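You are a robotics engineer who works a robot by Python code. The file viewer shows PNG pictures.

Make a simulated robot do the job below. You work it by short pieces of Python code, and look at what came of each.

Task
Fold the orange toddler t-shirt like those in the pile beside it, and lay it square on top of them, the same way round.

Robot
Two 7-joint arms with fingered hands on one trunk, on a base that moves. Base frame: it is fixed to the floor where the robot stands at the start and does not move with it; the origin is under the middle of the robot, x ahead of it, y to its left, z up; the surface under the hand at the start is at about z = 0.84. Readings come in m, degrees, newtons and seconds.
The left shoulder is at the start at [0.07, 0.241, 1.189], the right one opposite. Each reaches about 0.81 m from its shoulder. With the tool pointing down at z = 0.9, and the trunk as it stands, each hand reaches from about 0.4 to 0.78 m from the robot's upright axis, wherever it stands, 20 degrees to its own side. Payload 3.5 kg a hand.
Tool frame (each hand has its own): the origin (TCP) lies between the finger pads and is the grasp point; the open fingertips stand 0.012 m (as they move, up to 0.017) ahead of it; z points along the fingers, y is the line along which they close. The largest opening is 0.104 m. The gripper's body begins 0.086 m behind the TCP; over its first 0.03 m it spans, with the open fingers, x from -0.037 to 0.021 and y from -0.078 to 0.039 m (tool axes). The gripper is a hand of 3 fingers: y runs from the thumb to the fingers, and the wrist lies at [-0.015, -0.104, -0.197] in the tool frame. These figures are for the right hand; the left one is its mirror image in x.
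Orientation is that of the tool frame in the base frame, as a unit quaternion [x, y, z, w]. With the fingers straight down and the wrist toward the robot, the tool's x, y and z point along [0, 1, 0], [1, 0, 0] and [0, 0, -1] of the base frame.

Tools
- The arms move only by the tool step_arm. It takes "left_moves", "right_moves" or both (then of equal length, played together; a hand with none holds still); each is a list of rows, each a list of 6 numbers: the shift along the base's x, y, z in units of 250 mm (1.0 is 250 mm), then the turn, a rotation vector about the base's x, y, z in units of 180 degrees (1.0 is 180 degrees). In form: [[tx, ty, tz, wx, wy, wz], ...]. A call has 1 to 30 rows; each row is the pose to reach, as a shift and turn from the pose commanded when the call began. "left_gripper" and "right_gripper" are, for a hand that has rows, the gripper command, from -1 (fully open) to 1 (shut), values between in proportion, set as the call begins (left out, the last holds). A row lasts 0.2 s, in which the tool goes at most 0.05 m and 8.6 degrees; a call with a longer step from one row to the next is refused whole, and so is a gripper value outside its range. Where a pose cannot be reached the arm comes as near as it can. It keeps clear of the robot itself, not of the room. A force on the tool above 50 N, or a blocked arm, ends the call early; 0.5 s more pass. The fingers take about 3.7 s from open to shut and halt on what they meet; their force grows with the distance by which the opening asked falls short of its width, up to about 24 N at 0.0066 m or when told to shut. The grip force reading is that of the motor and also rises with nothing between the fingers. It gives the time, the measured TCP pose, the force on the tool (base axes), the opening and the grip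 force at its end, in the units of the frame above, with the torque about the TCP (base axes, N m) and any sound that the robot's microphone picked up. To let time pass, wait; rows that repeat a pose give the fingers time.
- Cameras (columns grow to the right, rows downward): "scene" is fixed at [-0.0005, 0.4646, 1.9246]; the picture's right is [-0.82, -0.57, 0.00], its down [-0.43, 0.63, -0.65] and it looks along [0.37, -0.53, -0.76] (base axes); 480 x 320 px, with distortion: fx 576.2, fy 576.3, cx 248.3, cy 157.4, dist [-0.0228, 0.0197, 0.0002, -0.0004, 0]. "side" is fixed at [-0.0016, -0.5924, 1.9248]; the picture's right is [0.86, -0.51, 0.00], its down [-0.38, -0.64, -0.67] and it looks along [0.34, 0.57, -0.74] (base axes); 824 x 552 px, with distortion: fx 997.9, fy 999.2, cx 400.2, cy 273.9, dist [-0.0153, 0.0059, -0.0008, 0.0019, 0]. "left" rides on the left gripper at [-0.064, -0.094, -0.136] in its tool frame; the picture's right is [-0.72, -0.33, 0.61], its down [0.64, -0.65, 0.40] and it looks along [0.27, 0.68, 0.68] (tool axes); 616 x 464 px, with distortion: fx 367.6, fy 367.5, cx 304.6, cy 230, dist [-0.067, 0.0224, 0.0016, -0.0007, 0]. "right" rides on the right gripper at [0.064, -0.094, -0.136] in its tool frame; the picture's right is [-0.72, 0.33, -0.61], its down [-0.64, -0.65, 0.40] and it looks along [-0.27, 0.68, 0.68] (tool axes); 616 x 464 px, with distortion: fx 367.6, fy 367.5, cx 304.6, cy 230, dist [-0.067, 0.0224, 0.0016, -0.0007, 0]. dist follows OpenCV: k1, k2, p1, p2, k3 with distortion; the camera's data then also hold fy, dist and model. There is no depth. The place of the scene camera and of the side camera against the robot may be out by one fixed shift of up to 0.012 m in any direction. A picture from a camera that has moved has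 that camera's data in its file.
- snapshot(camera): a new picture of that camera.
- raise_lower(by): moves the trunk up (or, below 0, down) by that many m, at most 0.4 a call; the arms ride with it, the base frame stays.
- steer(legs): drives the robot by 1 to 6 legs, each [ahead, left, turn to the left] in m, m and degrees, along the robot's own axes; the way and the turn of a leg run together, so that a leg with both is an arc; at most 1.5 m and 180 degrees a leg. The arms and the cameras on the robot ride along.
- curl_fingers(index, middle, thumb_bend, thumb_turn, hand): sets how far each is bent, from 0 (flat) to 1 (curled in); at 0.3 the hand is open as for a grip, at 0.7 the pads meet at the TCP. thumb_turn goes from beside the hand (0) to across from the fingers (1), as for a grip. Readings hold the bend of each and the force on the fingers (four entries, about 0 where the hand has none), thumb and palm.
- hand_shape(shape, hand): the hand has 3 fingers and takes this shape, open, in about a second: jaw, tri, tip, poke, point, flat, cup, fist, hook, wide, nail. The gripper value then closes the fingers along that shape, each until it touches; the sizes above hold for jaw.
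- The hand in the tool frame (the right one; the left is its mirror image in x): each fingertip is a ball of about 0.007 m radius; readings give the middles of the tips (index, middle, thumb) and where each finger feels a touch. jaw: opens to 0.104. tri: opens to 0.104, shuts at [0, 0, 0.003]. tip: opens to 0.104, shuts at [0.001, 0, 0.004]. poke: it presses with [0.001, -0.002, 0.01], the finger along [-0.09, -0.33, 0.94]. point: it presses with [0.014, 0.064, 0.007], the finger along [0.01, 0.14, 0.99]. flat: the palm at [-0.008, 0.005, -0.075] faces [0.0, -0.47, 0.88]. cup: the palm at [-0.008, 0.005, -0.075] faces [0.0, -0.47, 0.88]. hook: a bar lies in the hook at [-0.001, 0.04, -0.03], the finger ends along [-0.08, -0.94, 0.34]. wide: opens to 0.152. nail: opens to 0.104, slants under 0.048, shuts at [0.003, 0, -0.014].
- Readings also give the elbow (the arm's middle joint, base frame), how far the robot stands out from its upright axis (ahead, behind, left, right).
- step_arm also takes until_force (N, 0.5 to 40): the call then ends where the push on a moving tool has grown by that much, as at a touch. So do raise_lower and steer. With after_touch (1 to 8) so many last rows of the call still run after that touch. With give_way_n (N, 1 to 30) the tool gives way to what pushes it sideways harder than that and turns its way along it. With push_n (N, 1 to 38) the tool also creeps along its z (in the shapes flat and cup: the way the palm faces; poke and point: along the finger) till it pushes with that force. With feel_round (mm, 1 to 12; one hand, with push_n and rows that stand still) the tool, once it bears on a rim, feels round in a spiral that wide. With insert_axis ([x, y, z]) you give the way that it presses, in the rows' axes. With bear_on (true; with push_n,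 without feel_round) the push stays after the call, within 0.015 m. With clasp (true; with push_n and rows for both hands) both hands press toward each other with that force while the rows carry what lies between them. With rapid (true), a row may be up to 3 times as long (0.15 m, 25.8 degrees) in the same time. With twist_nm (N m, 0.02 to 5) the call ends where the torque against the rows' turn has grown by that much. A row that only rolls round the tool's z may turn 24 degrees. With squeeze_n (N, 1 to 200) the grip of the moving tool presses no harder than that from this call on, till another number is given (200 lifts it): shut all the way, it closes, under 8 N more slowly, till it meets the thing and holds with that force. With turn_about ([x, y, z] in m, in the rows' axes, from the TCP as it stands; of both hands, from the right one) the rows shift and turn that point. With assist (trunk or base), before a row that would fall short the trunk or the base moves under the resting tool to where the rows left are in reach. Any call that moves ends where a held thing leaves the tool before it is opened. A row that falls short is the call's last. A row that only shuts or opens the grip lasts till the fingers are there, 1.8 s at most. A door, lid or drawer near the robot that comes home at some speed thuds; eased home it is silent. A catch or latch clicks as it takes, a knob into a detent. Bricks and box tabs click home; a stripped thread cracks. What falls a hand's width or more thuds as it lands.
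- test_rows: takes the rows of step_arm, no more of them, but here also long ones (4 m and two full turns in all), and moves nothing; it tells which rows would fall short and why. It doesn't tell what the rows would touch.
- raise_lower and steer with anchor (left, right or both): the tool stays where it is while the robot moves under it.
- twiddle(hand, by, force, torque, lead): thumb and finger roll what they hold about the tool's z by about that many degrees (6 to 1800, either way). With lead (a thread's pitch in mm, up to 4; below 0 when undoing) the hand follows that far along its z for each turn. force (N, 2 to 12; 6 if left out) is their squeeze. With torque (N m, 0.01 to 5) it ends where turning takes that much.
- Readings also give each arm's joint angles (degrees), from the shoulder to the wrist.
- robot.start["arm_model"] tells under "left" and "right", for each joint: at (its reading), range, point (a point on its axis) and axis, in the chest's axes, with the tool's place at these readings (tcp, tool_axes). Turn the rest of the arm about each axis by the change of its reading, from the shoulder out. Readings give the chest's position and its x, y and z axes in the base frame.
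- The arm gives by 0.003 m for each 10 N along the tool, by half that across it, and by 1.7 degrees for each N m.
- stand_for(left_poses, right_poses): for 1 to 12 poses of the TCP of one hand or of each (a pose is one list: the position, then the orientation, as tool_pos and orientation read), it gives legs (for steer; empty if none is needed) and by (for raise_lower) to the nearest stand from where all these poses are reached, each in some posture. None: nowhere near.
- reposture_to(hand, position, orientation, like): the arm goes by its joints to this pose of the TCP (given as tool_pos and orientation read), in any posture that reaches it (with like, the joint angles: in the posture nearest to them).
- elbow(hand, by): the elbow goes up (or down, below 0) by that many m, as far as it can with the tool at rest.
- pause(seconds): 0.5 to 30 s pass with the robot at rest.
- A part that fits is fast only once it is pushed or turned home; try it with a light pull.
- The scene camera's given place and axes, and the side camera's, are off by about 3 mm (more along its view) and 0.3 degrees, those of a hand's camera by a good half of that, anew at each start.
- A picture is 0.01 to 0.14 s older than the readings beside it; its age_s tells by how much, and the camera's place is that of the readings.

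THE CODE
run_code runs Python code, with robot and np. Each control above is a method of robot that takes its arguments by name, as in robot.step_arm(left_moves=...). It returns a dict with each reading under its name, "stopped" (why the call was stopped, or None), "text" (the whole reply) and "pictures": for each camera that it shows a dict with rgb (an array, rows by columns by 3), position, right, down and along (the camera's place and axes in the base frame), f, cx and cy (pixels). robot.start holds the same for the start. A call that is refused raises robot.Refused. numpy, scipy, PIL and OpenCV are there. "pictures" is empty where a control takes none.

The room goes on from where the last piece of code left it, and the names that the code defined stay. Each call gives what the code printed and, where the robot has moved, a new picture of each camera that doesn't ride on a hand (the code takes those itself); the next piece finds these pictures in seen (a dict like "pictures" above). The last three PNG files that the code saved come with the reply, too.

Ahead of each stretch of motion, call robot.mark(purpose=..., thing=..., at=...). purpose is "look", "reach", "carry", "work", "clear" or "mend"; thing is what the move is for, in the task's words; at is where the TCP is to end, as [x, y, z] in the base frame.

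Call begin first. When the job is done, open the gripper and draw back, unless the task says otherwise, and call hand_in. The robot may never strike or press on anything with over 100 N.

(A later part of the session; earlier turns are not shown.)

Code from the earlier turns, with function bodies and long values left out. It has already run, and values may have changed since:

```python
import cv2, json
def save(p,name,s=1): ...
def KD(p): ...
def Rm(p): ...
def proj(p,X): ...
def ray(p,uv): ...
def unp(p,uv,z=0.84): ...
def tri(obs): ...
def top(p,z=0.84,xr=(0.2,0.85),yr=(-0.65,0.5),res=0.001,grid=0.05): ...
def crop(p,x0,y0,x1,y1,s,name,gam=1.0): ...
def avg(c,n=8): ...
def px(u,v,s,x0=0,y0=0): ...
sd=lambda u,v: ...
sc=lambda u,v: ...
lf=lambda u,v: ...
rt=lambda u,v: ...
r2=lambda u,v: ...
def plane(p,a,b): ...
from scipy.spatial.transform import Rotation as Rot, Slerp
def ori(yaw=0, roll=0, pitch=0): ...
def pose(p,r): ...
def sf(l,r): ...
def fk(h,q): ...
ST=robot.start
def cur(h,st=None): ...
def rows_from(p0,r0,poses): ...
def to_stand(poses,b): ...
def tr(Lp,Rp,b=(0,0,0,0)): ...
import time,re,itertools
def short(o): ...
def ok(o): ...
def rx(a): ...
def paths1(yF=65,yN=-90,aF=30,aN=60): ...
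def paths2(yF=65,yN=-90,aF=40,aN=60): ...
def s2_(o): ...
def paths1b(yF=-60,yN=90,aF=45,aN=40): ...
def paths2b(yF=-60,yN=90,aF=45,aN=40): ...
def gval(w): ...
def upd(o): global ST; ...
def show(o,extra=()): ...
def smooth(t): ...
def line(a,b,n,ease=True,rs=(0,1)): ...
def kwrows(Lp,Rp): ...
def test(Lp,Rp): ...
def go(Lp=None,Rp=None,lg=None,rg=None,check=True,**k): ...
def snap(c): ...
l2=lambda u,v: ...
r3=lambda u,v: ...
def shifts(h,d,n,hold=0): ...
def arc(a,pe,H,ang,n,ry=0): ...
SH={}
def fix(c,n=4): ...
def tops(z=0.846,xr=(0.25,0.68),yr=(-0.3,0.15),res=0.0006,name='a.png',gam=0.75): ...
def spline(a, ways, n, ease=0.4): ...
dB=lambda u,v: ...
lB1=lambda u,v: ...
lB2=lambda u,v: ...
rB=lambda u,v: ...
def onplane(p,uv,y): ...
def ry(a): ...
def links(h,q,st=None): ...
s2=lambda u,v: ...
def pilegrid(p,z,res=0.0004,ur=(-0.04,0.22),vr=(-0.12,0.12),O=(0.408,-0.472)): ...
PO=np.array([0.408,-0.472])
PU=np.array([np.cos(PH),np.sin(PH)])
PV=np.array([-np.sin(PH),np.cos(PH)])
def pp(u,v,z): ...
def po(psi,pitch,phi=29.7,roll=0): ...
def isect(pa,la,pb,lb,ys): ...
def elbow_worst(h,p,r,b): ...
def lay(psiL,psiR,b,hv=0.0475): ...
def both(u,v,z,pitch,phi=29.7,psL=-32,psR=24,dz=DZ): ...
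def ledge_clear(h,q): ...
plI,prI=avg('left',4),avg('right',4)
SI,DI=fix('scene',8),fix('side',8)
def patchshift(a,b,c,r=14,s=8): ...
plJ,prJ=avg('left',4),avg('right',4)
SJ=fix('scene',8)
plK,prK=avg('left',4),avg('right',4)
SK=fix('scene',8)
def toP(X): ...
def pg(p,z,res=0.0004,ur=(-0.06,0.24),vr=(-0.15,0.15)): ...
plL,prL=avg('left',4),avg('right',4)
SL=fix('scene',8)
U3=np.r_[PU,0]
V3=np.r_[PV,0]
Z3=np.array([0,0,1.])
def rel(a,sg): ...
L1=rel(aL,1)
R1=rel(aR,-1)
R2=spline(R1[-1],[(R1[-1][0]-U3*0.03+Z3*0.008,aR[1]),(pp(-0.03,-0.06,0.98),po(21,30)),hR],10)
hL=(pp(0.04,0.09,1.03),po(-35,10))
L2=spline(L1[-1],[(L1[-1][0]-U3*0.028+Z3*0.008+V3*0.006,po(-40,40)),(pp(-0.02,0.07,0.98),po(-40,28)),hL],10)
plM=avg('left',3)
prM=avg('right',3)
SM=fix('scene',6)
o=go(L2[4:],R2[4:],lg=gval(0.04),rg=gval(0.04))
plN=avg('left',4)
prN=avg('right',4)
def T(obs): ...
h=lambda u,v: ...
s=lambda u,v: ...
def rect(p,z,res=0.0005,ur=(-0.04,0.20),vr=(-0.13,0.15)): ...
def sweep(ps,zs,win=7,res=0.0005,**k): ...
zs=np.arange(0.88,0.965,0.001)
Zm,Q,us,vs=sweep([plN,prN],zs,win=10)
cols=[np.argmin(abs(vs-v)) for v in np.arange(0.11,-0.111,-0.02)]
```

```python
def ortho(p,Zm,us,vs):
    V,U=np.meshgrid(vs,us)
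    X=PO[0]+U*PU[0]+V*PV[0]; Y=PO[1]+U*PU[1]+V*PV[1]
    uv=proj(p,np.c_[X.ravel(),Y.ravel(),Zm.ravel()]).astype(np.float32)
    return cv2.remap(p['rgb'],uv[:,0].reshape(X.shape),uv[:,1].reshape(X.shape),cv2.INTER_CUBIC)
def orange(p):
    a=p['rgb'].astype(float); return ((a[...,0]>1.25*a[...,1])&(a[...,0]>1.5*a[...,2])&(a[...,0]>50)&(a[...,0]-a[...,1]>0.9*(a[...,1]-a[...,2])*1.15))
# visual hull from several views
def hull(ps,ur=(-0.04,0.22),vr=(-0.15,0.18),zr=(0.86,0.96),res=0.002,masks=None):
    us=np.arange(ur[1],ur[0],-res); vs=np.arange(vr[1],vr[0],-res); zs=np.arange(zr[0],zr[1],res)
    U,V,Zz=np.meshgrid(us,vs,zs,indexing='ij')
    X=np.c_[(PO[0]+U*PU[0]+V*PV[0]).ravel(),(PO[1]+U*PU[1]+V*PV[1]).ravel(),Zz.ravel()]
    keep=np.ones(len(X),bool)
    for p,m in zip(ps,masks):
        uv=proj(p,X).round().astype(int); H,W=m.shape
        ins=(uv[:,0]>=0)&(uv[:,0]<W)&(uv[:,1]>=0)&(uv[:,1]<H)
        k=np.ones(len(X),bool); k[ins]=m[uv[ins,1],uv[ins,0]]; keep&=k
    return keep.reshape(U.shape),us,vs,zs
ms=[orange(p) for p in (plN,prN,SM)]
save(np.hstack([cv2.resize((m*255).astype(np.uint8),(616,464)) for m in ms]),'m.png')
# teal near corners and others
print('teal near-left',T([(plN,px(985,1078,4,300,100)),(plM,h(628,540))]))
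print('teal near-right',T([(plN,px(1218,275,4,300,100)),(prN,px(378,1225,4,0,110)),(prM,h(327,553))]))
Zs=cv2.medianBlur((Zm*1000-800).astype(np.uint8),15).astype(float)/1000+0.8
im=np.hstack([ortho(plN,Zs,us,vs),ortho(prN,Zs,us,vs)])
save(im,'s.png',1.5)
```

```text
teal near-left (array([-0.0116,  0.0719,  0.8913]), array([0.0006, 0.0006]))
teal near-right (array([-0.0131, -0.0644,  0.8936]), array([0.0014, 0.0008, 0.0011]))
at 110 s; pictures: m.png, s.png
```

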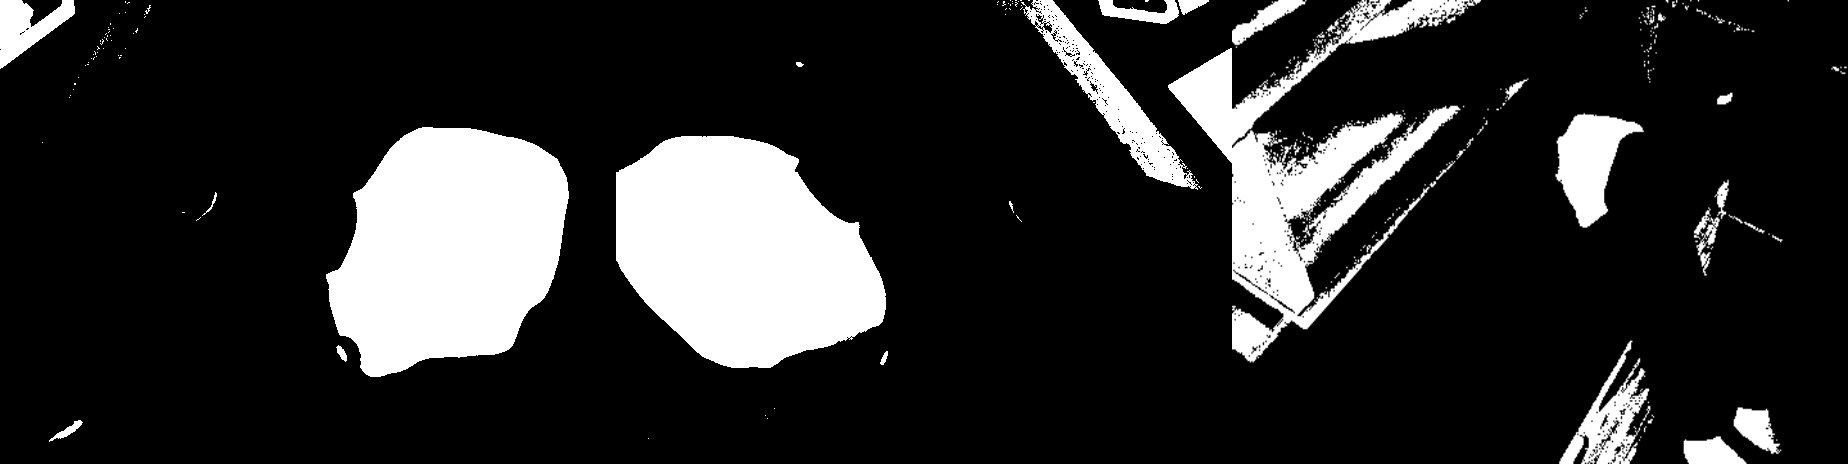

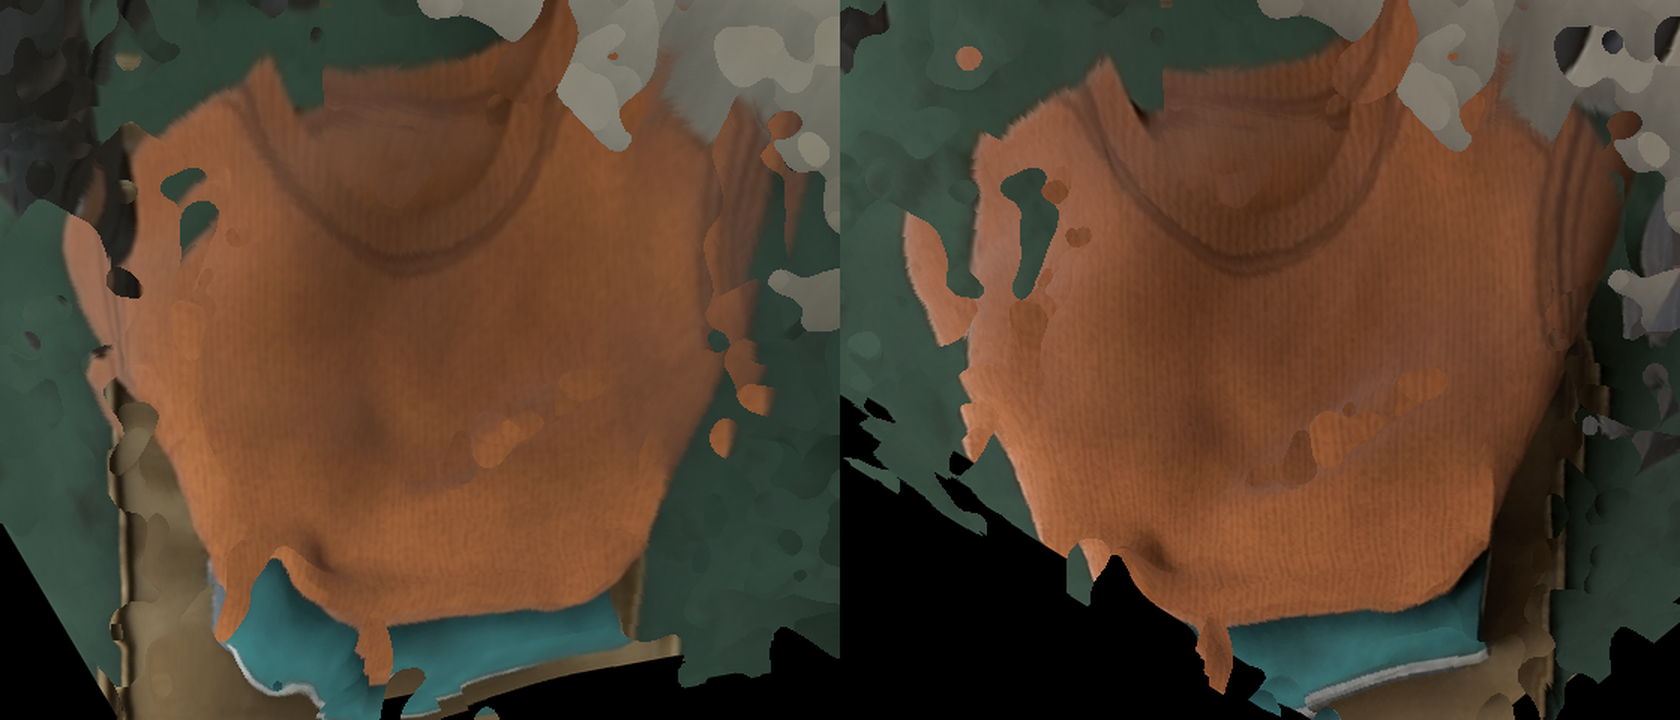

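```python
P0=robot.start['pictures']; print(P0.keys())
a=dict(P0['side']); a['position']=a['position']+SH['side']
b=dict(P0['scene']); b['position']=b['position']+SH['scene']
def topv(p,z,xr=(0.24,0.70),yr=(-0.25,0.36),res=0.0007):
    xs=np.arange(xr[1],xr[0],-res); ys=np.arange(yr[1],yr[0],-res); Y,X=np.meshgrid(ys,xs)
    uv=proj(p,np.c_[X.ravel(),Y.ravel(),np.full(X.size,z)]).astype(np.float32)
    im=np.ascontiguousarray(cv2.remap(p['rgb'],uv[:,0].reshape(X.shape),uv[:,1].reshape(X.shape),cv2.INTER_CUBIC))
    for x in np.arange(0.25,0.7,0.05):
        r=int((xr[1]-x)/res); cv2.line(im,(0,r),(8,r),(255,255,0),1); cv2.putText(im,'%.2f'%x,(10,r+4),0,0.4,(255,255,0),1)
    for y in np.arange(-0.2,0.36,0.05):
        c=int((yr[1]-y)/res); cv2.line(im,(c,0),(c,8),(255,255,0),1); cv2.putText(im,'%.2f'%y,(c-15,20),0,0.4,(255,255,0),1)
    return im
save(np.hstack([topv(a,0.845),topv(b,0.845)]),'s.png')
import os; print(os.cpu_count())
import importlib
for m in ('numba','mujoco','torch','jax'): print(m,importlib.util.find_spec(m) is not None)
```

```text
dict_keys(['scene', 'right', 'left', 'side'])
2
numba False
mujoco True
torch False
jax False
at 110 s; pictures: s.png
```

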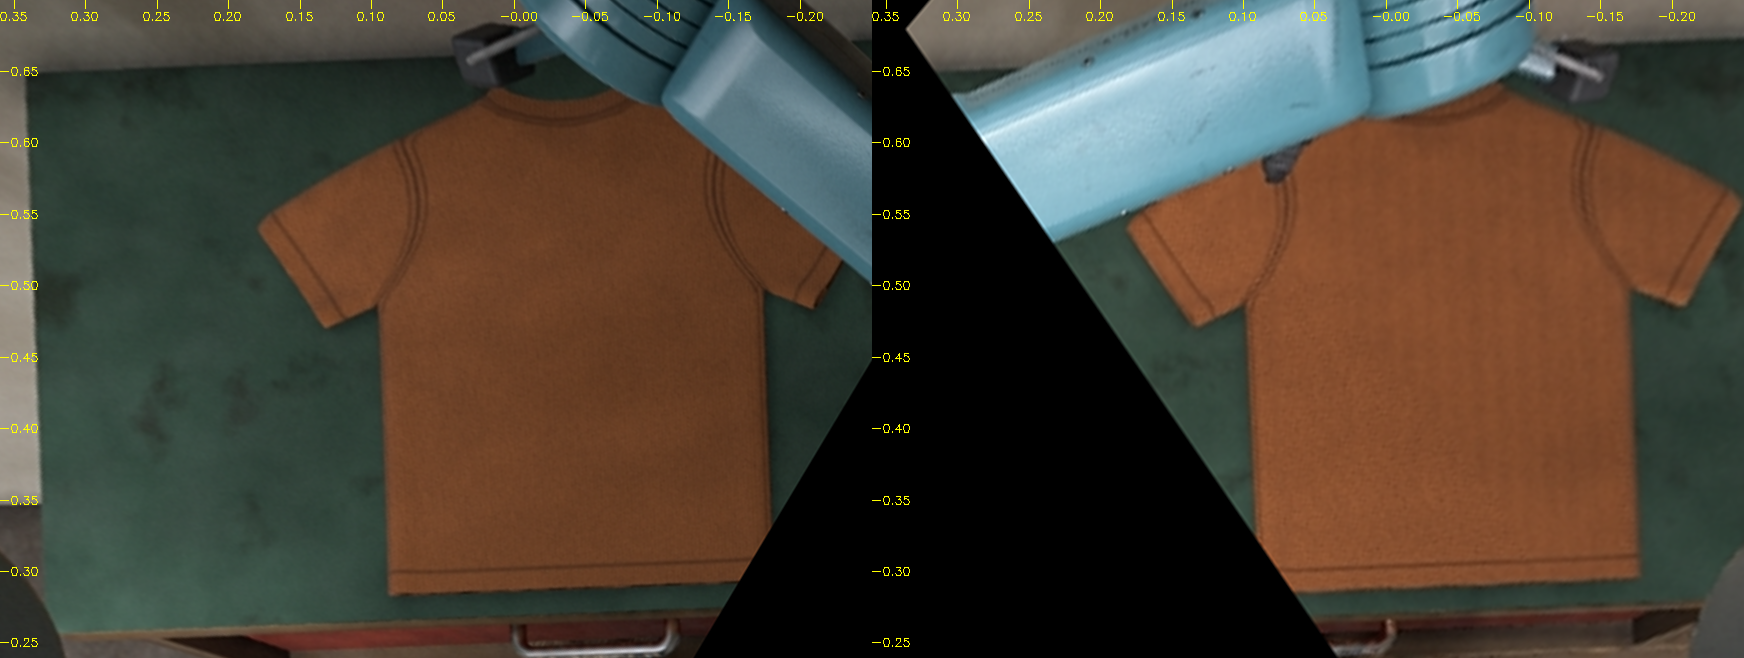

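```python
def tile(ps,name,gam=0.8,cols=3,size=(616,464)):
    ims=[cv2.resize((255*((p['rgb'] if isinstance(p,dict) else p)/255.)**gam).astype(np.uint8),size,interpolation=cv2.INTER_CUBIC) for p in ps]
    while len(ims)%cols: ims.append(np.zeros_like(ims[0]))
    save(np.vstack([np.hstack(ims[i:i+cols]) for i in range(0,len(ims),cols)]),name)
tile([plI,plJ,plK,prI,prJ,prK],'a.png')
tile([SI['rgb'][60:300,120:440],SJ['rgb'][20:200,160:400],SK['rgb'][20:200,160:400],DI['rgb'][200:552,355:824],SL['rgb'][60:180,210:370],SM['rgb'][60:180,210:370]],'b.png')
crop(plL,200,250,420,464,5,'c.png',0.6)
```

```text
at 110 s; pictures: a.png, b.png, c.png
```

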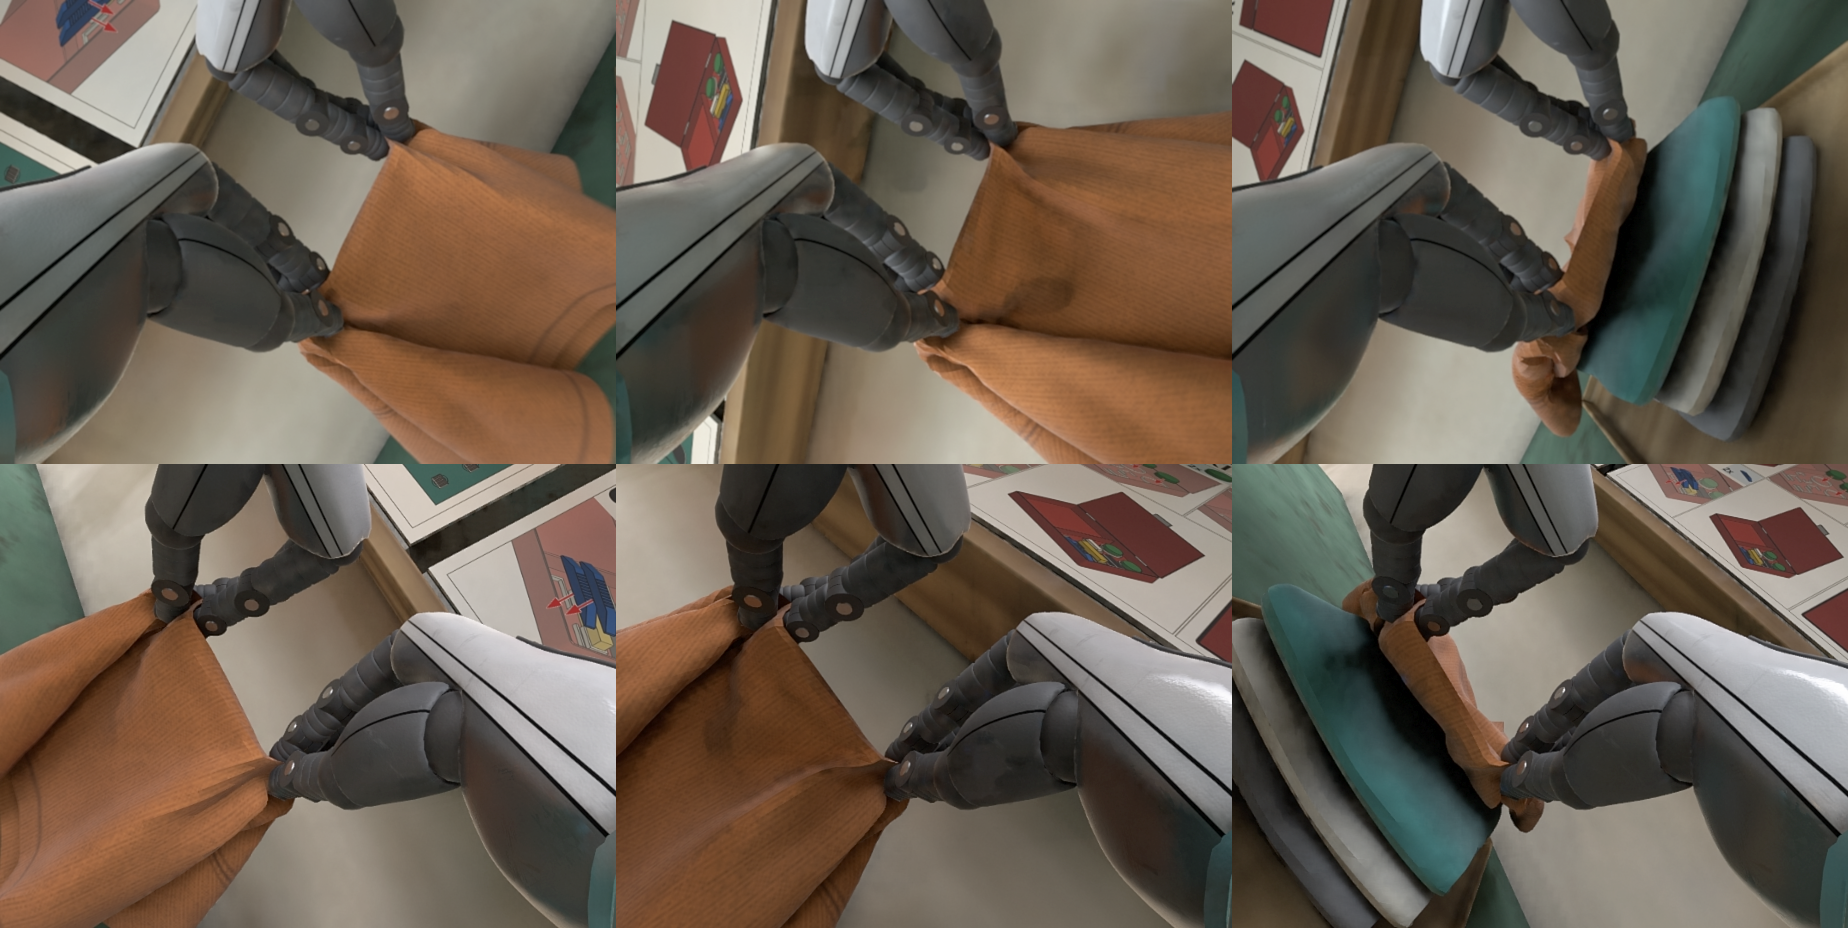

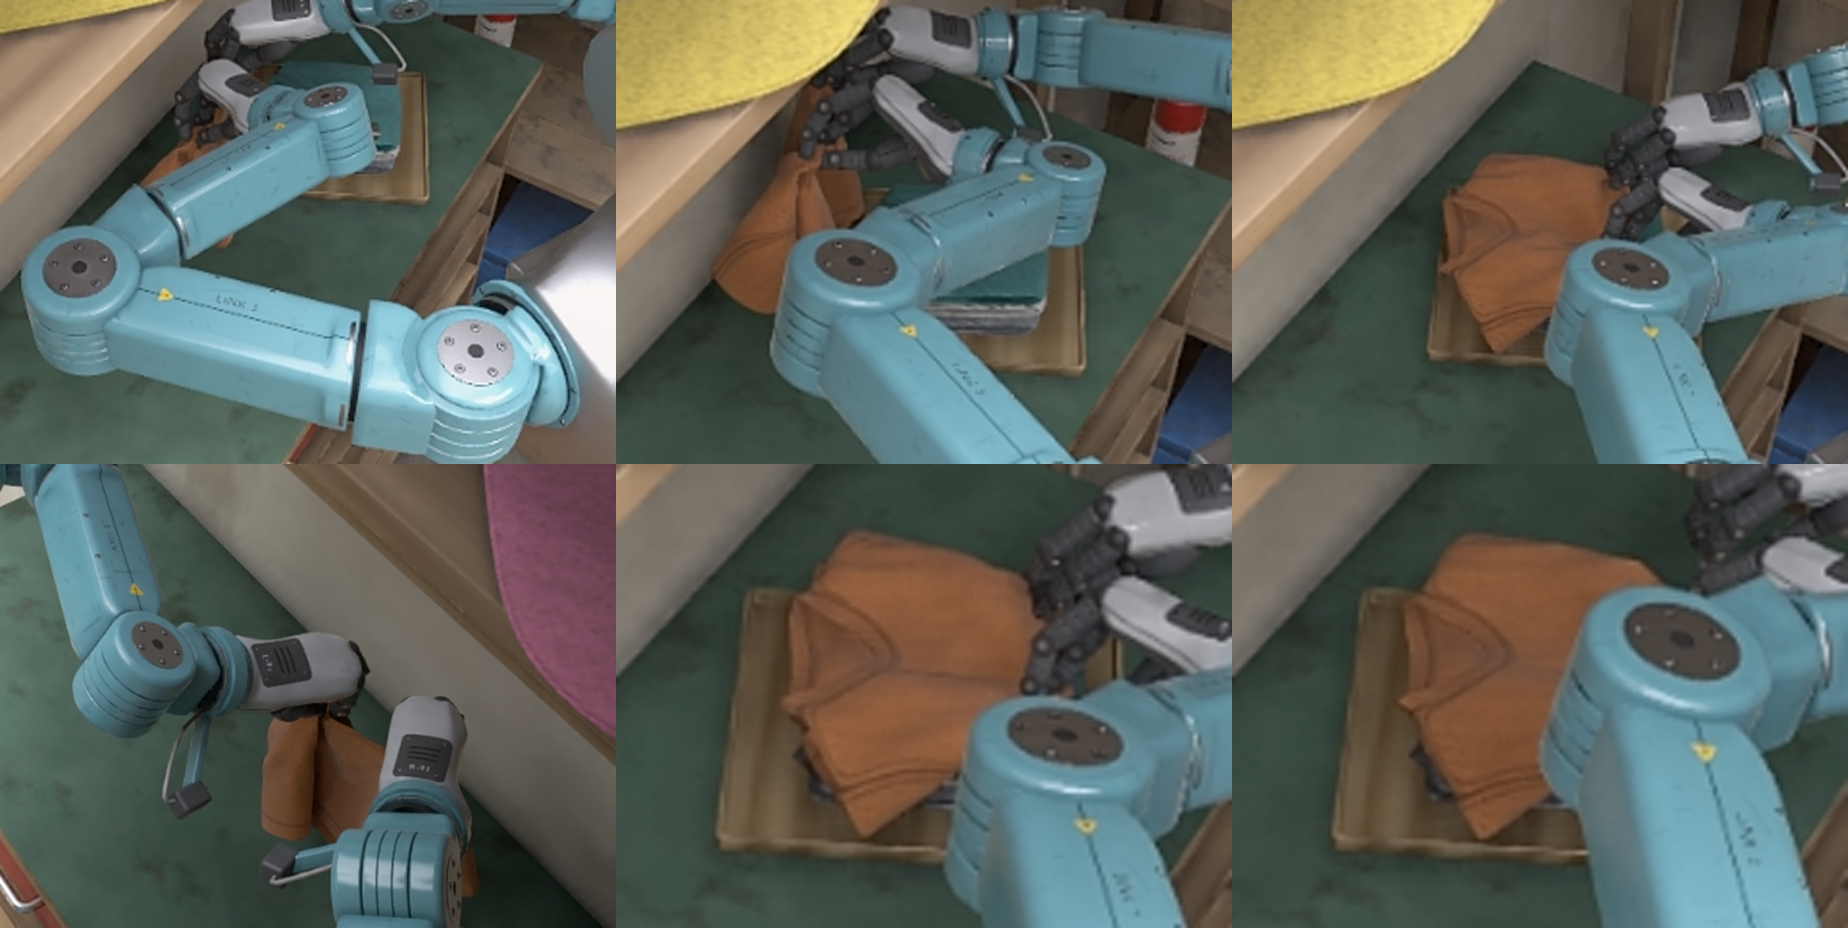

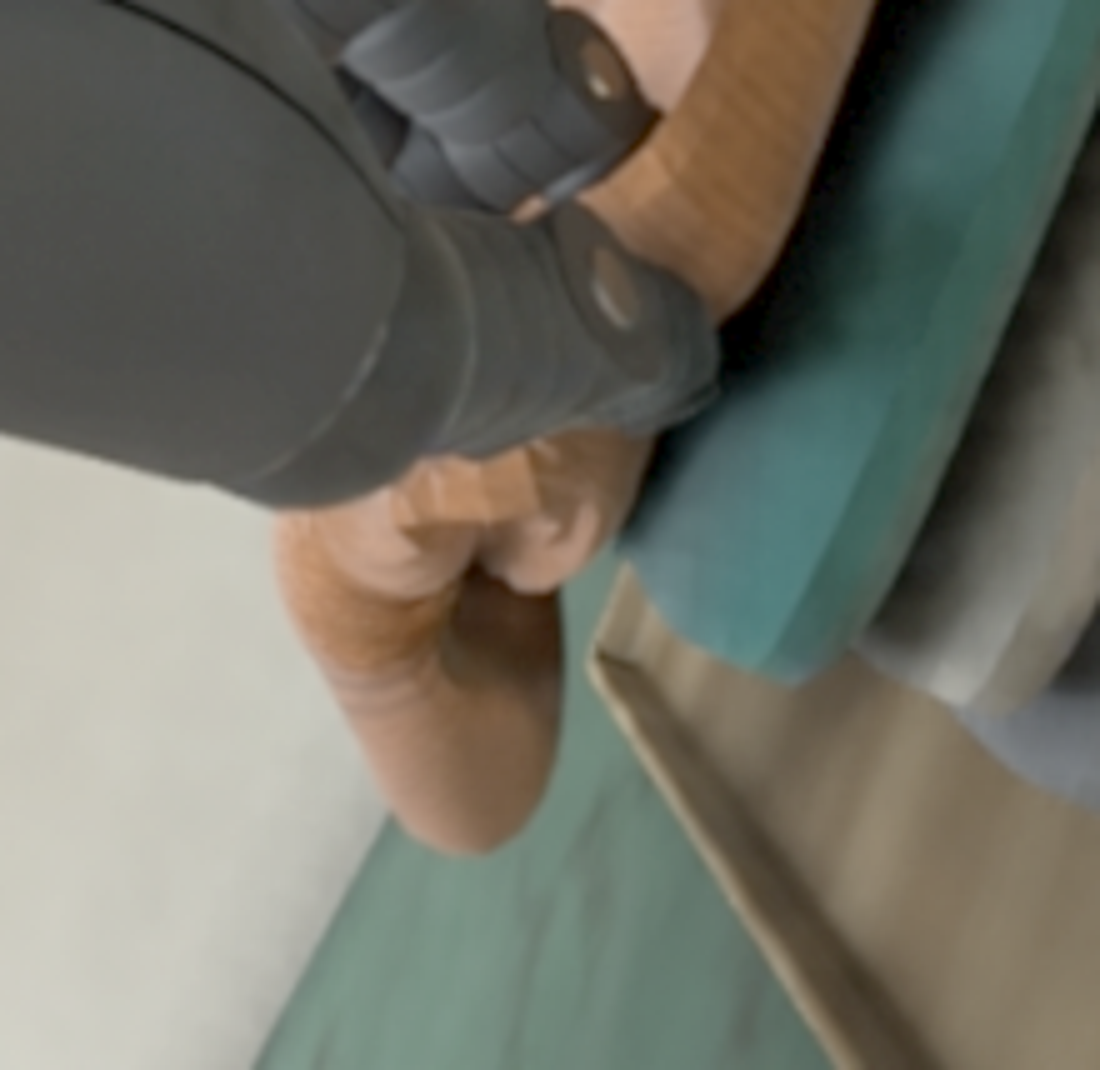

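```python
import shutil, scipy
print([(c,shutil.which(c)) for c in ('gcc','cc','g++','clang','tcc')], scipy.__version__, np.__version__)
print(importlib.util.find_spec('matplotlib') is not None)
crop(SL,235,90,300,160,14,'a.png',0.6); crop(SM,235,90,300,160,14,'b.png',0.6)
```

```text
[('gcc', None), ('cc', None), ('g++', None), ('clang', None), ('tcc', None)] 1.16.1 2.3.5
False
at 110 s; pictures: a.png, b.png
```

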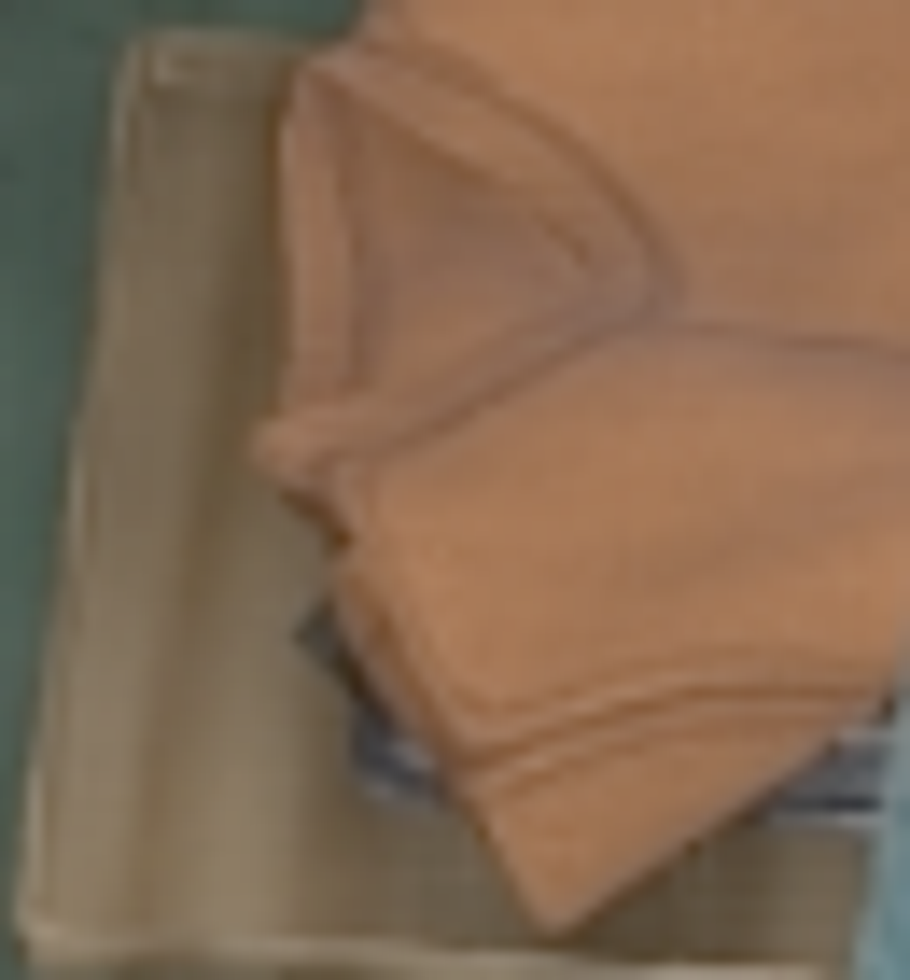

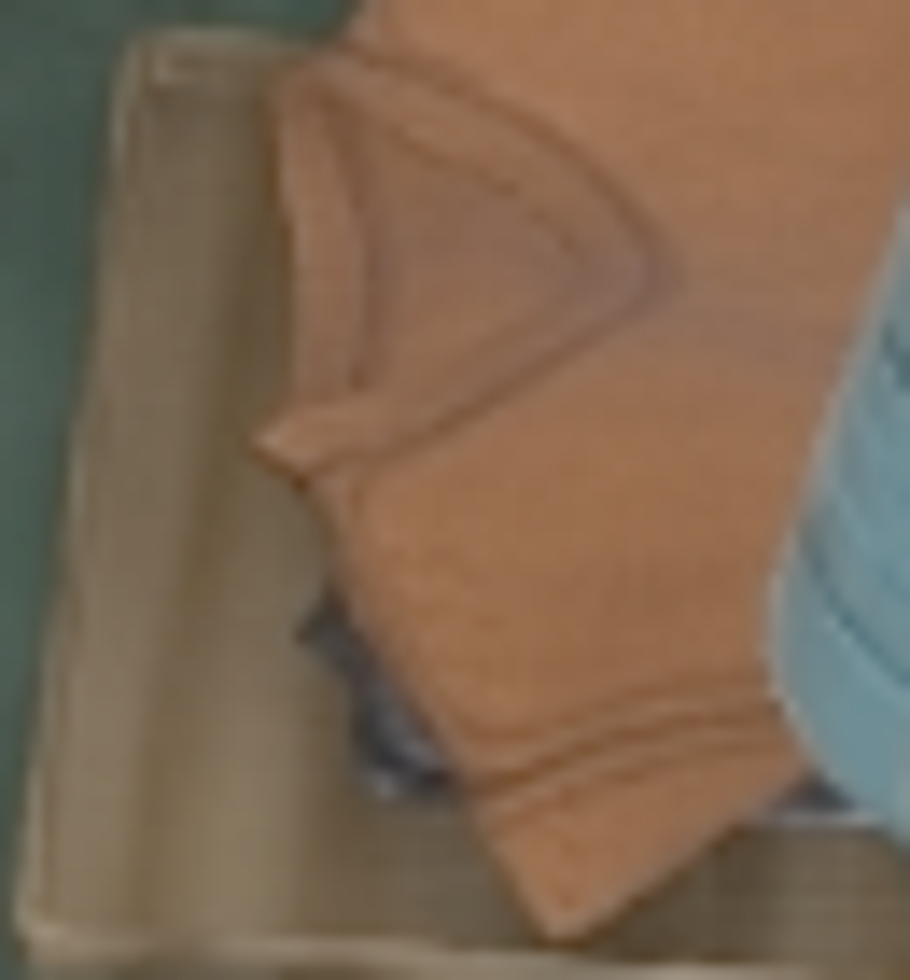

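```python
import scipy.sparse as sp
from scipy.spatial import cKDTree
class Cloth:
    def __init__(s,h=0.008,c=0.019,mu=0.6,mub=0.7,shear=0.15,drag=2.0,bf=0.0):
        half=[(-0.175,0),(-0.175,0.1335),(0.03,0.1335),(0.015,0.170),(0.087,0.214),(0.143,0.113),(0.176,0.045),(0.164,0.025),(0.160,0)]
        poly=np.array(half+[(a,-b) for a,b in half[-2:0:-1]],np.float32)*1000
        A=np.arange(-22,23)*h*0.008/h if h==0.008 else np.arange(-int(0.177/h),int(0.177/h)+1)*h
        B=np.arange(-int(0.22/h),int(0.22/h)+1)*h
        m=np.array([[cv2.pointPolygonTest(poly,(float(a*1000),float(b*1000)),True)>-3.2 for b in B] for a in A])
        q=m[:-1,:-1]&m[1:,:-1]&m[:-1,1:]&m[1:,1:]
        cnt=m[:-1,:-1].astype(int)+m[1:,:-1]+m[:-1,1:]+m[1:,1:]
        I=-np.ones(m.shape,int); I[m]=np.arange(m.sum()); s.n=n=m.sum()
        AA,BB=np.meshgrid(A,B,indexing='ij'); s.uv=np.c_[AA[m],BB[m]]
        def sel(*o):
            a=np.stack([x.ravel() for x in o],1); return a[(a>=0).all(1)]
        e1=np.r_[sel(I[:-1],I[1:]),sel(I[:,:-1],I[:,1:])]; e2=np.r_[sel(I[:-1,:-1],I[1:,1:]),sel(I[1:,:-1],I[:-1,1:])]
        s.e=np.r_[e1,e2]; s.k=np.r_[np.ones(len(e1)),shear*np.ones(len(e2))]*1.0e6
        s.l0=np.linalg.norm(s.uv[s.e[:,0]]-s.uv[s.e[:,1]],axis=1)
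        def op(idx,w): return sp.csr_matrix((np.tile(w,len(idx)),(np.repeat(np.arange(len(idx)),len(w)),idx.ravel())),shape=(len(idx),n))
        s.E=op(s.e,[-1.,1.]); s.ET=s.E.T.tocsr()
        s.quads=sel(I[:-1,:-1],I[1:,:-1],I[1:,1:],I[:-1,1:])
        D=sp.vstack([op(sel(I[:-2],I[1:-1],I[2:]),[1.,-2,1]),op(sel(I[:,:-2],I[:,1:-1],I[:,2:]),[1.,-2,1]),op(s.quads,np.array([1.,-1,1,-1])*2**0.5)])/h**2
        s.K=(D.T@D*9.81*c**3).tocsr()
        ea=sel(I[:-1],I[1:]); eb=sel(I[:,:-1],I[:,1:])
        s.Ga=(abs(op(ea,[1.,1])).T@op(ea,[-1.,1])).tocsr(); s.Gb=(abs(op(eb,[1.,1])).T@op(eb,[-1.,1])).tocsr()
        s.h=h; s.mu=mu; s.mub=mub; s.drag=drag; s.t=0.0048; s.R=h*1.05
        s.v=np.zeros((n,3)); s.keys=np.zeros(0,np.int64); s.ft=np.zeros((0,3)); s.fb=np.zeros((n,3)); s.pins=[]; s.dt=3e-4; s.box=True
    def copy(s):
        import copy; o=copy.copy(s)
        for k in ('x','v','keys','ft','fb'): setattr(o,k,getattr(s,k).copy())
        o.pins=list(s.pins); return o
    def near(s,a,b): return int(np.argmin(np.hypot(s.uv[:,0]-a,s.uv[:,1]-b)))
    def normals(s):
        N=np.cross(s.Ga@s.x,s.Gb@s.x); return N/(np.linalg.norm(N,axis=1,keepdims=True)+1e-12)
    def contacts(s):
        pr=cKDTree(s.x).query_pairs(s.R+0.0012,output_type='ndarray')
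        pr=pr[np.linalg.norm(s.uv[pr[:,0]]-s.uv[pr[:,1]],axis=1)>2.1*s.h]
        N=s.normals(); d=s.x[pr[:,0]]-s.x[pr[:,1]]
        n0=N[pr[:,0]]; n1=N[pr[:,1]]; d0=(n0*d).sum(1); d1=(n1*d).sum(1)
        nn=n0*d0[:,None]+n1*d1[:,None]; nn/=np.linalg.norm(nn,axis=1,keepdims=True)+1e-12
        gap=(nn*d).sum(1); tang=np.sqrt(np.maximum((d*d).sum(1)-gap**2,0)); w=np.clip(1.3*(1-tang/(0.92*s.h)),0,1)
        k=(gap<s.t+0.0012)&(w>0); pr=pr[k]; s.cn=nn[k]; s.cw=w[k]
        keys=pr[:,0].astype(np.int64)*s.n+pr[:,1]; o=np.argsort(keys); keys=keys[o]; pr=pr[o]; s.cn=s.cn[o]; s.cw=s.cw[o]
        ft=np.zeros((len(keys),3))
        if len(s.keys) and len(keys):
            j=np.minimum(np.searchsorted(s.keys,keys),len(s.keys)-1); hit=s.keys[j]==keys; ft[hit]=s.ft[j[hit]]
        s.keys=keys; s.ft=ft
        s.C=sp.csr_matrix((np.tile([1.,-1],len(pr)),pr.ravel(),np.arange(len(pr)+1)*2),shape=(len(pr),s.n)); s.CT=s.C.T.tocsr()
        # pile: rounded box (top z=0), tray floor z=-0.052
        x=s.x; r=0.01; qq=np.c_[abs(x[:,0]-0.072)-(0.084-r),abs(x[:,1])-(0.071-r),x[:,2]+r]
        qp=np.maximum(qq,0); L=np.linalg.norm(qp,axis=1); sd=L-r
        nb=qp*np.c_[np.sign(x[:,0]-0.072),np.sign(x[:,1]),np.ones(s.n)]/(L[:,None]+1e-9); nb[L<1e-9]=[0,0,1]
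        fl=x[:,2]+0.052; u=fl<sd; nb[u]=[0,0,1]; sd[u]=fl[u]
        s.nb=nb; s.db=(nb*x).sum(1)-sd+0.002
    def grab(s,idx,c=None):
        c=s.x[idx].mean(0) if c is None else np.array(c); return (idx,s.x[idx]-c),c
    def run(s,T,paths=None):
        dt=s.dt; N=int(T/dt); ein=lambda a,b: np.einsum('ij,ij->i',a,b); kc=2.5e5
        for it in range(N):
            if it%8==0:
                s.contacts()
                if paths:
                    tg=[]
                    for (idx,loc),f in zip(s.pins,paths):
                        p_,R_=f(min(1,(it+8)/N)); tg.append((p_+R_.apply(loc)-s.x[idx])/(8*dt))
            x=s.x; v=s.v
            d=s.E@x; L=np.sqrt(ein(d,d)); d/=L[:,None]; dv=s.E@v
            f=-(s.ET@(d*(s.k*(L-s.l0+2e-4*ein(dv,d)))[:,None]+3.0*dv))-s.K@(x+2e-4*v)-s.drag*v; f[:,2]-=9.81
            if len(s.keys):
                d=s.C@x; dv=s.C@v; vn=ein(dv,s.cn); pen=s.t-ein(d,s.cn)
                fn=np.maximum(kc*s.cw*(pen-3e-4*vn),0)*(pen>0)
                ft=s.ft-(0.5*kc*dt*s.cw)[:,None]*dv; ft-=s.cn*ein(ft,s.cn)[:,None]
                ft*=np.minimum(1,s.mu*fn/(np.sqrt(ein(ft,ft))+1e-9))[:,None]; s.ft=ft
                f+=s.CT@(s.cn*fn[:,None]+ft)
            pen=s.db-ein(x,s.nb); fn=np.maximum(kc*(pen-8e-4*ein(v,s.nb)),0)*(pen>0)
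            fb=s.fb-0.5*kc*dt*v; fb-=s.nb*ein(fb,s.nb)[:,None]; fb*=np.minimum(1,s.mub*fn/(np.sqrt(ein(fb,fb))+1e-9))[:,None]; s.fb=fb
            f+=s.nb*fn[:,None]+fb
            v+=dt*f
            for i,(idx,loc) in enumerate(s.pins): v[idx]=tg[i] if paths else 0
            x+=dt*v
def draw(c,az=0,el=90,sz=300,sc=900,cen=(0.075,0,0.02)):
    az,el=np.radians([az,el]); fwd=np.array([np.cos(az)*np.cos(el),np.sin(az)*np.cos(el),-np.sin(el)]); rt_=np.array([np.sin(az),-np.cos(az),0]); dn=np.cross(fwd,rt_)
    Pj=lambda X: np.c_[(X-cen)@rt_*sc+sz/2,(X-cen)@dn*sc+sz/2]
    im=np.full((sz,sz,3),40,np.uint8); bx=np.array([(-0.012,0.071,0),(0.156,0.071,0),(0.156,-0.071,0),(-0.012,-0.071,0)])
    cv2.fillPoly(im,[Pj(bx).astype(np.int32)],(30,90,90))
    X=c.x; Q=c.quads; p2=(Pj(X)*16).astype(np.int32); N=np.cross(X[Q[:,2]]-X[Q[:,0]],X[Q[:,3]]-X[Q[:,1]]); N/=np.linalg.norm(N,axis=1,keepdims=True)+1e-12
    uv=c.uv[Q].mean(1); li=-fwd+0.5*rt_-0.4*dn; li/=np.linalg.norm(li)
    for i in np.argsort(-(X[Q].mean(1)@fwd)):
        fr=N[i]@fwd<0; col=np.array([240,140,60.]) if fr else np.array([170,110,200.])
        if abs(uv[i,1])>0.074: col=col*[0.85,1.15,1]
        if abs(uv[i,1])>0.135-0.2*max(uv[i,0]-0.03,0): col=np.array([230,230,90.]) if uv[i,1]>0 else np.array([120,230,120.])
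        if uv[i,0]<0: col=col*0.7
        cv2.fillConvexPoly(im,p2[Q[i]],tuple(float(t) for t in col*(0.35+0.65*abs(N[i]@li))),cv2.LINE_8,4)
    cv2.polylines(im,[Pj(bx).astype(np.int32)],True,(0,255,255),1); return im
def fold1(y,z,y0,r):
    # material beyond y0 is turned under by a half circle of radius r (layer z keeps its offset)
    t=y-y0; th=np.clip(t/r,0,np.pi); rr=r+z
    return np.where(t>0,y0+rr*np.sin(th)-np.maximum(t-np.pi*r,0),y),np.where(t>0,-r+rr*np.cos(th),z)
def strip(c):
    a,b=c.uv[:,0].copy(),c.uv[:,1].copy(); z=np.zeros(c.n)
    bl,zl=fold1(b,z,0.068,0.0032); br,zr=fold1(-b,z,0.065,0.0058)
    return np.c_[a,np.where(b>0,bl,-br),np.where(b>0,zl,zr)]
c0=Cloth(); X=strip(c0)
# hang from the crest: bend the strip over with the front outside
r=0.016; th=np.clip(X[:,0]/r,-np.pi/2,np.pi/2); ex=np.maximum(abs(X[:,0])-np.pi/2*r,0); rr=r+X[:,2]
c0.x=np.c_[0.21+rr*np.sin(th),X[:,1],0.17-r+rr*np.cos(th)-ex]
pins=[]; cs=[]
for sg in (1,-1):
    idx=np.where((abs(c0.uv[:,0])<0.009)&(abs(c0.x[:,1]-sg*0.047)<0.011))[0]
    g,cc=c0.grab(idx); pins.append(g); cs.append(cc)
c0.pins=pins; t0=time.time(); c0.drag=8; c0.run(1.0); c0.drag=2; print(c0.n,time.time()-t0,len(c0.keys),abs(c0.v).max())
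save(np.hstack([draw(c0,a,e,cen=(0.2,0,0.08)) for a,e in ((0,10),(180,10),(-90,10),(0,-89))]),'a.png',1.4)
```

```text
1669 2.100832223892212 306 0.011879299806915107
at 110 s; pictures: a.png
```

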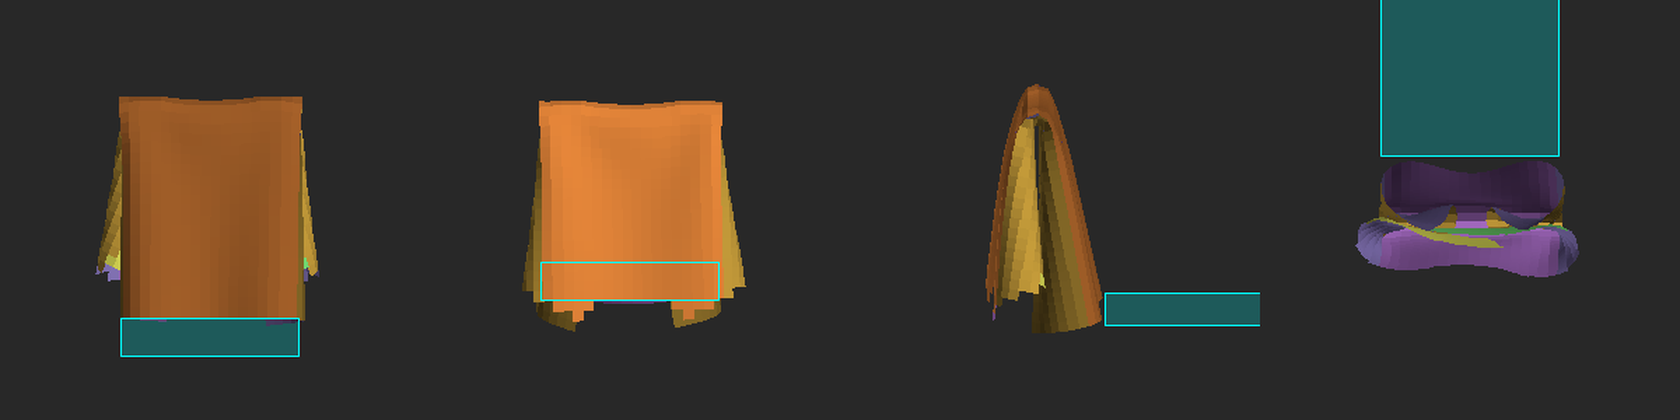

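```python
def path(pts,rots=None,ts=None):
    pts=np.array(pts,float); n=len(pts)
    if ts is None:
        ts=np.r_[0,np.cumsum(np.linalg.norm(np.diff(pts,axis=0),axis=1)+1e-4)]
    ts=np.array(ts,float)/ts[-1]
    from scipy.interpolate import PchipInterpolator
    cs=PchipInterpolator(ts,pts); sl=Slerp(ts,Rot.concatenate(rots if rots else [Rot.identity()]*n))
    def f(t):
        s_=float(np.clip(0.6*t+0.4*smooth(t),0,1)); return cs(s_),sl(s_)
    return f
RY=lambda a: Rot.from_euler('y',a,degrees=True); RZ=lambda a: Rot.from_euler('z',a,degrees=True); RX=lambda a: Rot.from_euler('x',a,degrees=True)
def views(c): return np.hstack([draw(c,0,90),draw(c,180,25),draw(c,-90,12),draw(c,0,-90)])
def stats(c):
    x=c.x; up=c.uv[:,0]>0
    return 'u %.3f..%.3f v top %.3f..%.3f hem %.3f..%.3f z %.3f..%.3f tips %s %s'%(x[:,0].min(),x[:,0].max(),x[up,1].min(),x[up,1].max(),x[~up,1].min(),x[~up,1].max(),x[:,2].min(),x[:,2].max(),np.round(x[c.near(0.087,0.214)],3),np.round(x[c.near(0.087,-0.214)],3))
def present(**kw):
    c=Cloth(**kw); c.x=c0.x.copy(); c.pins=list(c0.pins); mu=c.mu; c.mu=0.05
    tp=[np.array([c.near(0.087,sg*0.214)]) for sg in (1,-1)]
    gs=[c.grab(i) for i in tp]; c.pins+= [g[0] for g in gs]
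    st=[path([p_,p_+1e-5]) for p_ in cs]
    c.drag=6; c.run(1.0,st+[path([g[1],(0.215,sg*0.07,0.008)]) for g,sg in zip(gs,(1,-1))])
    c.mu=mu; c.pins=c.pins[:2]; c.drag=2
    c.run(2.5,[path([p_,(0.13,p_[1],0.085),(0.05,p_[1],0.035),(0.006,p_[1],0.018)],[RY(0),RY(-30),RY(-60),RY(-80)]) for p_ in cs])
    c.pins=[]; c.run(0.6); return c
t0=time.time(); cA=present(c=0.019,shear=0.05,mu=0.5); print(stats(cA),time.time()-t0)
cB=present(c=0.015,shear=0.03,mu=0.7); print(stats(cB))
save(np.vstack([views(cA),views(cB)]),'a.png',1.3)
```

```text
u 0.001..0.177 v top -0.096..0.098 hem -0.081..0.077 z -0.021..0.027 tips [ 0.144 -0.012  0.01 ] [0.14  0.024 0.005] 9.153326749801636
u 0.001..0.175 v top -0.094..0.095 hem -0.082..0.077 z -0.025..0.023 tips [0.157 0.044 0.008] [0.149 0.019 0.004]
at 110 s; pictures: a.png
```

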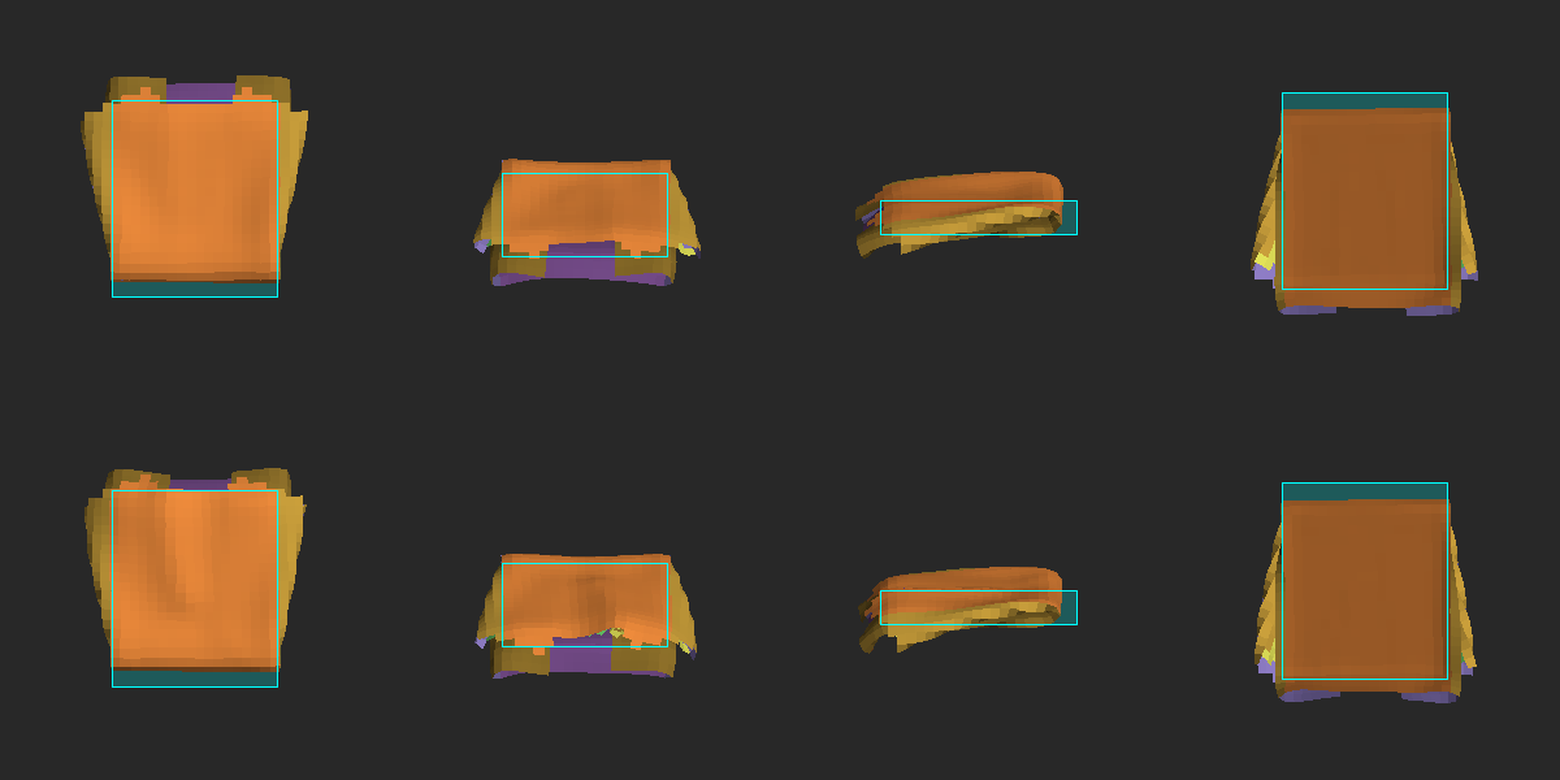

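```python
def widen(c):
    c=c.copy(); mu=c.mu; c.mu=0.1
    tg={(0.13,0.136):(0.125,0.125,-0.008),(0.13,-0.136):(0.135,-0.108,0.006),(0.176,0.045):(0.178,0.055,0.016),(0.176,-0.045):(0.18,-0.032,0.016),(0.087,0.214):(0.15,0.065,0.010),(0.087,-0.214):(0.15,-0.045,0.008)}
    gs=[c.grab(np.array([c.near(*k)])) for k in tg]; c.pins=[g[0] for g in gs]; c.drag=6
    c.run(1.0,[path([g[1],t]) for g,t in zip(gs,tg.values())]); c.mu=mu; c.run(0.2); c.pins=[]; c.drag=2; c.run(0.6); return c
wA=widen(cA); wB=widen(cB); print(stats(wA)); print(stats(wB))
def tuck(c,gb=0.052,ga=0.168,ways=None,T=(2.0,2.5),rots=None,show=True,rad=0.0095):
    c=c.copy(); gs=[c.grab(np.where(np.hypot(c.uv[:,0]-ga,c.uv[:,1]-sg*gb)<rad)[0]) for sg in (1,-1)]; c.pins=[g[0] for g in gs]
    ims=[]; curp=[g[1] for g in gs]; curr=[Rot.identity()]*2
    for seg,Tt in zip(ways,T):
        ps=[]
        for i,sg in enumerate((1,-1)):
            pts=[curp[i]]+[(w[0],sg*w[1],w[2]) for w in seg]; rr=[curr[i]]+[RZ(sg*(w[4] if len(w)>4 else 0))*RY(-w[3]) for w in seg]
            ps.append(path(pts,rr)); curp[i]=np.array(pts[-1]); curr[i]=rr[-1]
        c.run(Tt,ps); c.run(0.2); ims+=[draw(c,180,25,cen=(0.05,0,0.06))]
    c.pins=[]; c.run(0.6); print(stats(c)); return c,np.hstack(ims+[draw(c,0,90),draw(c,0,-90)])
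def arcs(R,angs,b,cen=(0.012,0.012)): return [(cen[0]+R*np.cos(np.radians(a)),b,cen[1]+R*np.sin(np.radians(a)),max(a,70)) for a in angs]
W1=[arcs(0.16,[30,60,90,120],0.05),arcs(0.155,[90,50],0.05),arcs(0.155,[25,4],0.052)]
out=[]
for w in (wA,wB):
    c,im=tuck(w,ways=W1,T=(2.2,1.3,1.0)); out.append(np.hstack([draw(w),im]))
save(np.vstack(out),'a.png')
```

```text
u 0.006..0.183 v top -0.120..0.113 hem -0.116..0.077 z -0.051..0.024 tips [0.151 0.067 0.005] [ 0.137 -0.074 -0.003]
u 0.003..0.178 v top -0.108..0.132 hem -0.110..0.102 z -0.051..0.011 tips [ 0.145  0.077 -0.011] [ 0.143 -0.053  0.006]
u 0.008..0.186 v top -0.188..0.185 hem -0.122..0.120 z -0.050..0.011 tips [ 0.126  0.185 -0.05 ] [ 0.126 -0.188 -0.05 ]
u 0.007..0.180 v top -0.131..0.145 hem -0.119..0.119 z -0.051..0.007 tips [ 0.07   0.079 -0.016] [ 0.108 -0.108 -0.047]
at 110 s; pictures: a.png
```

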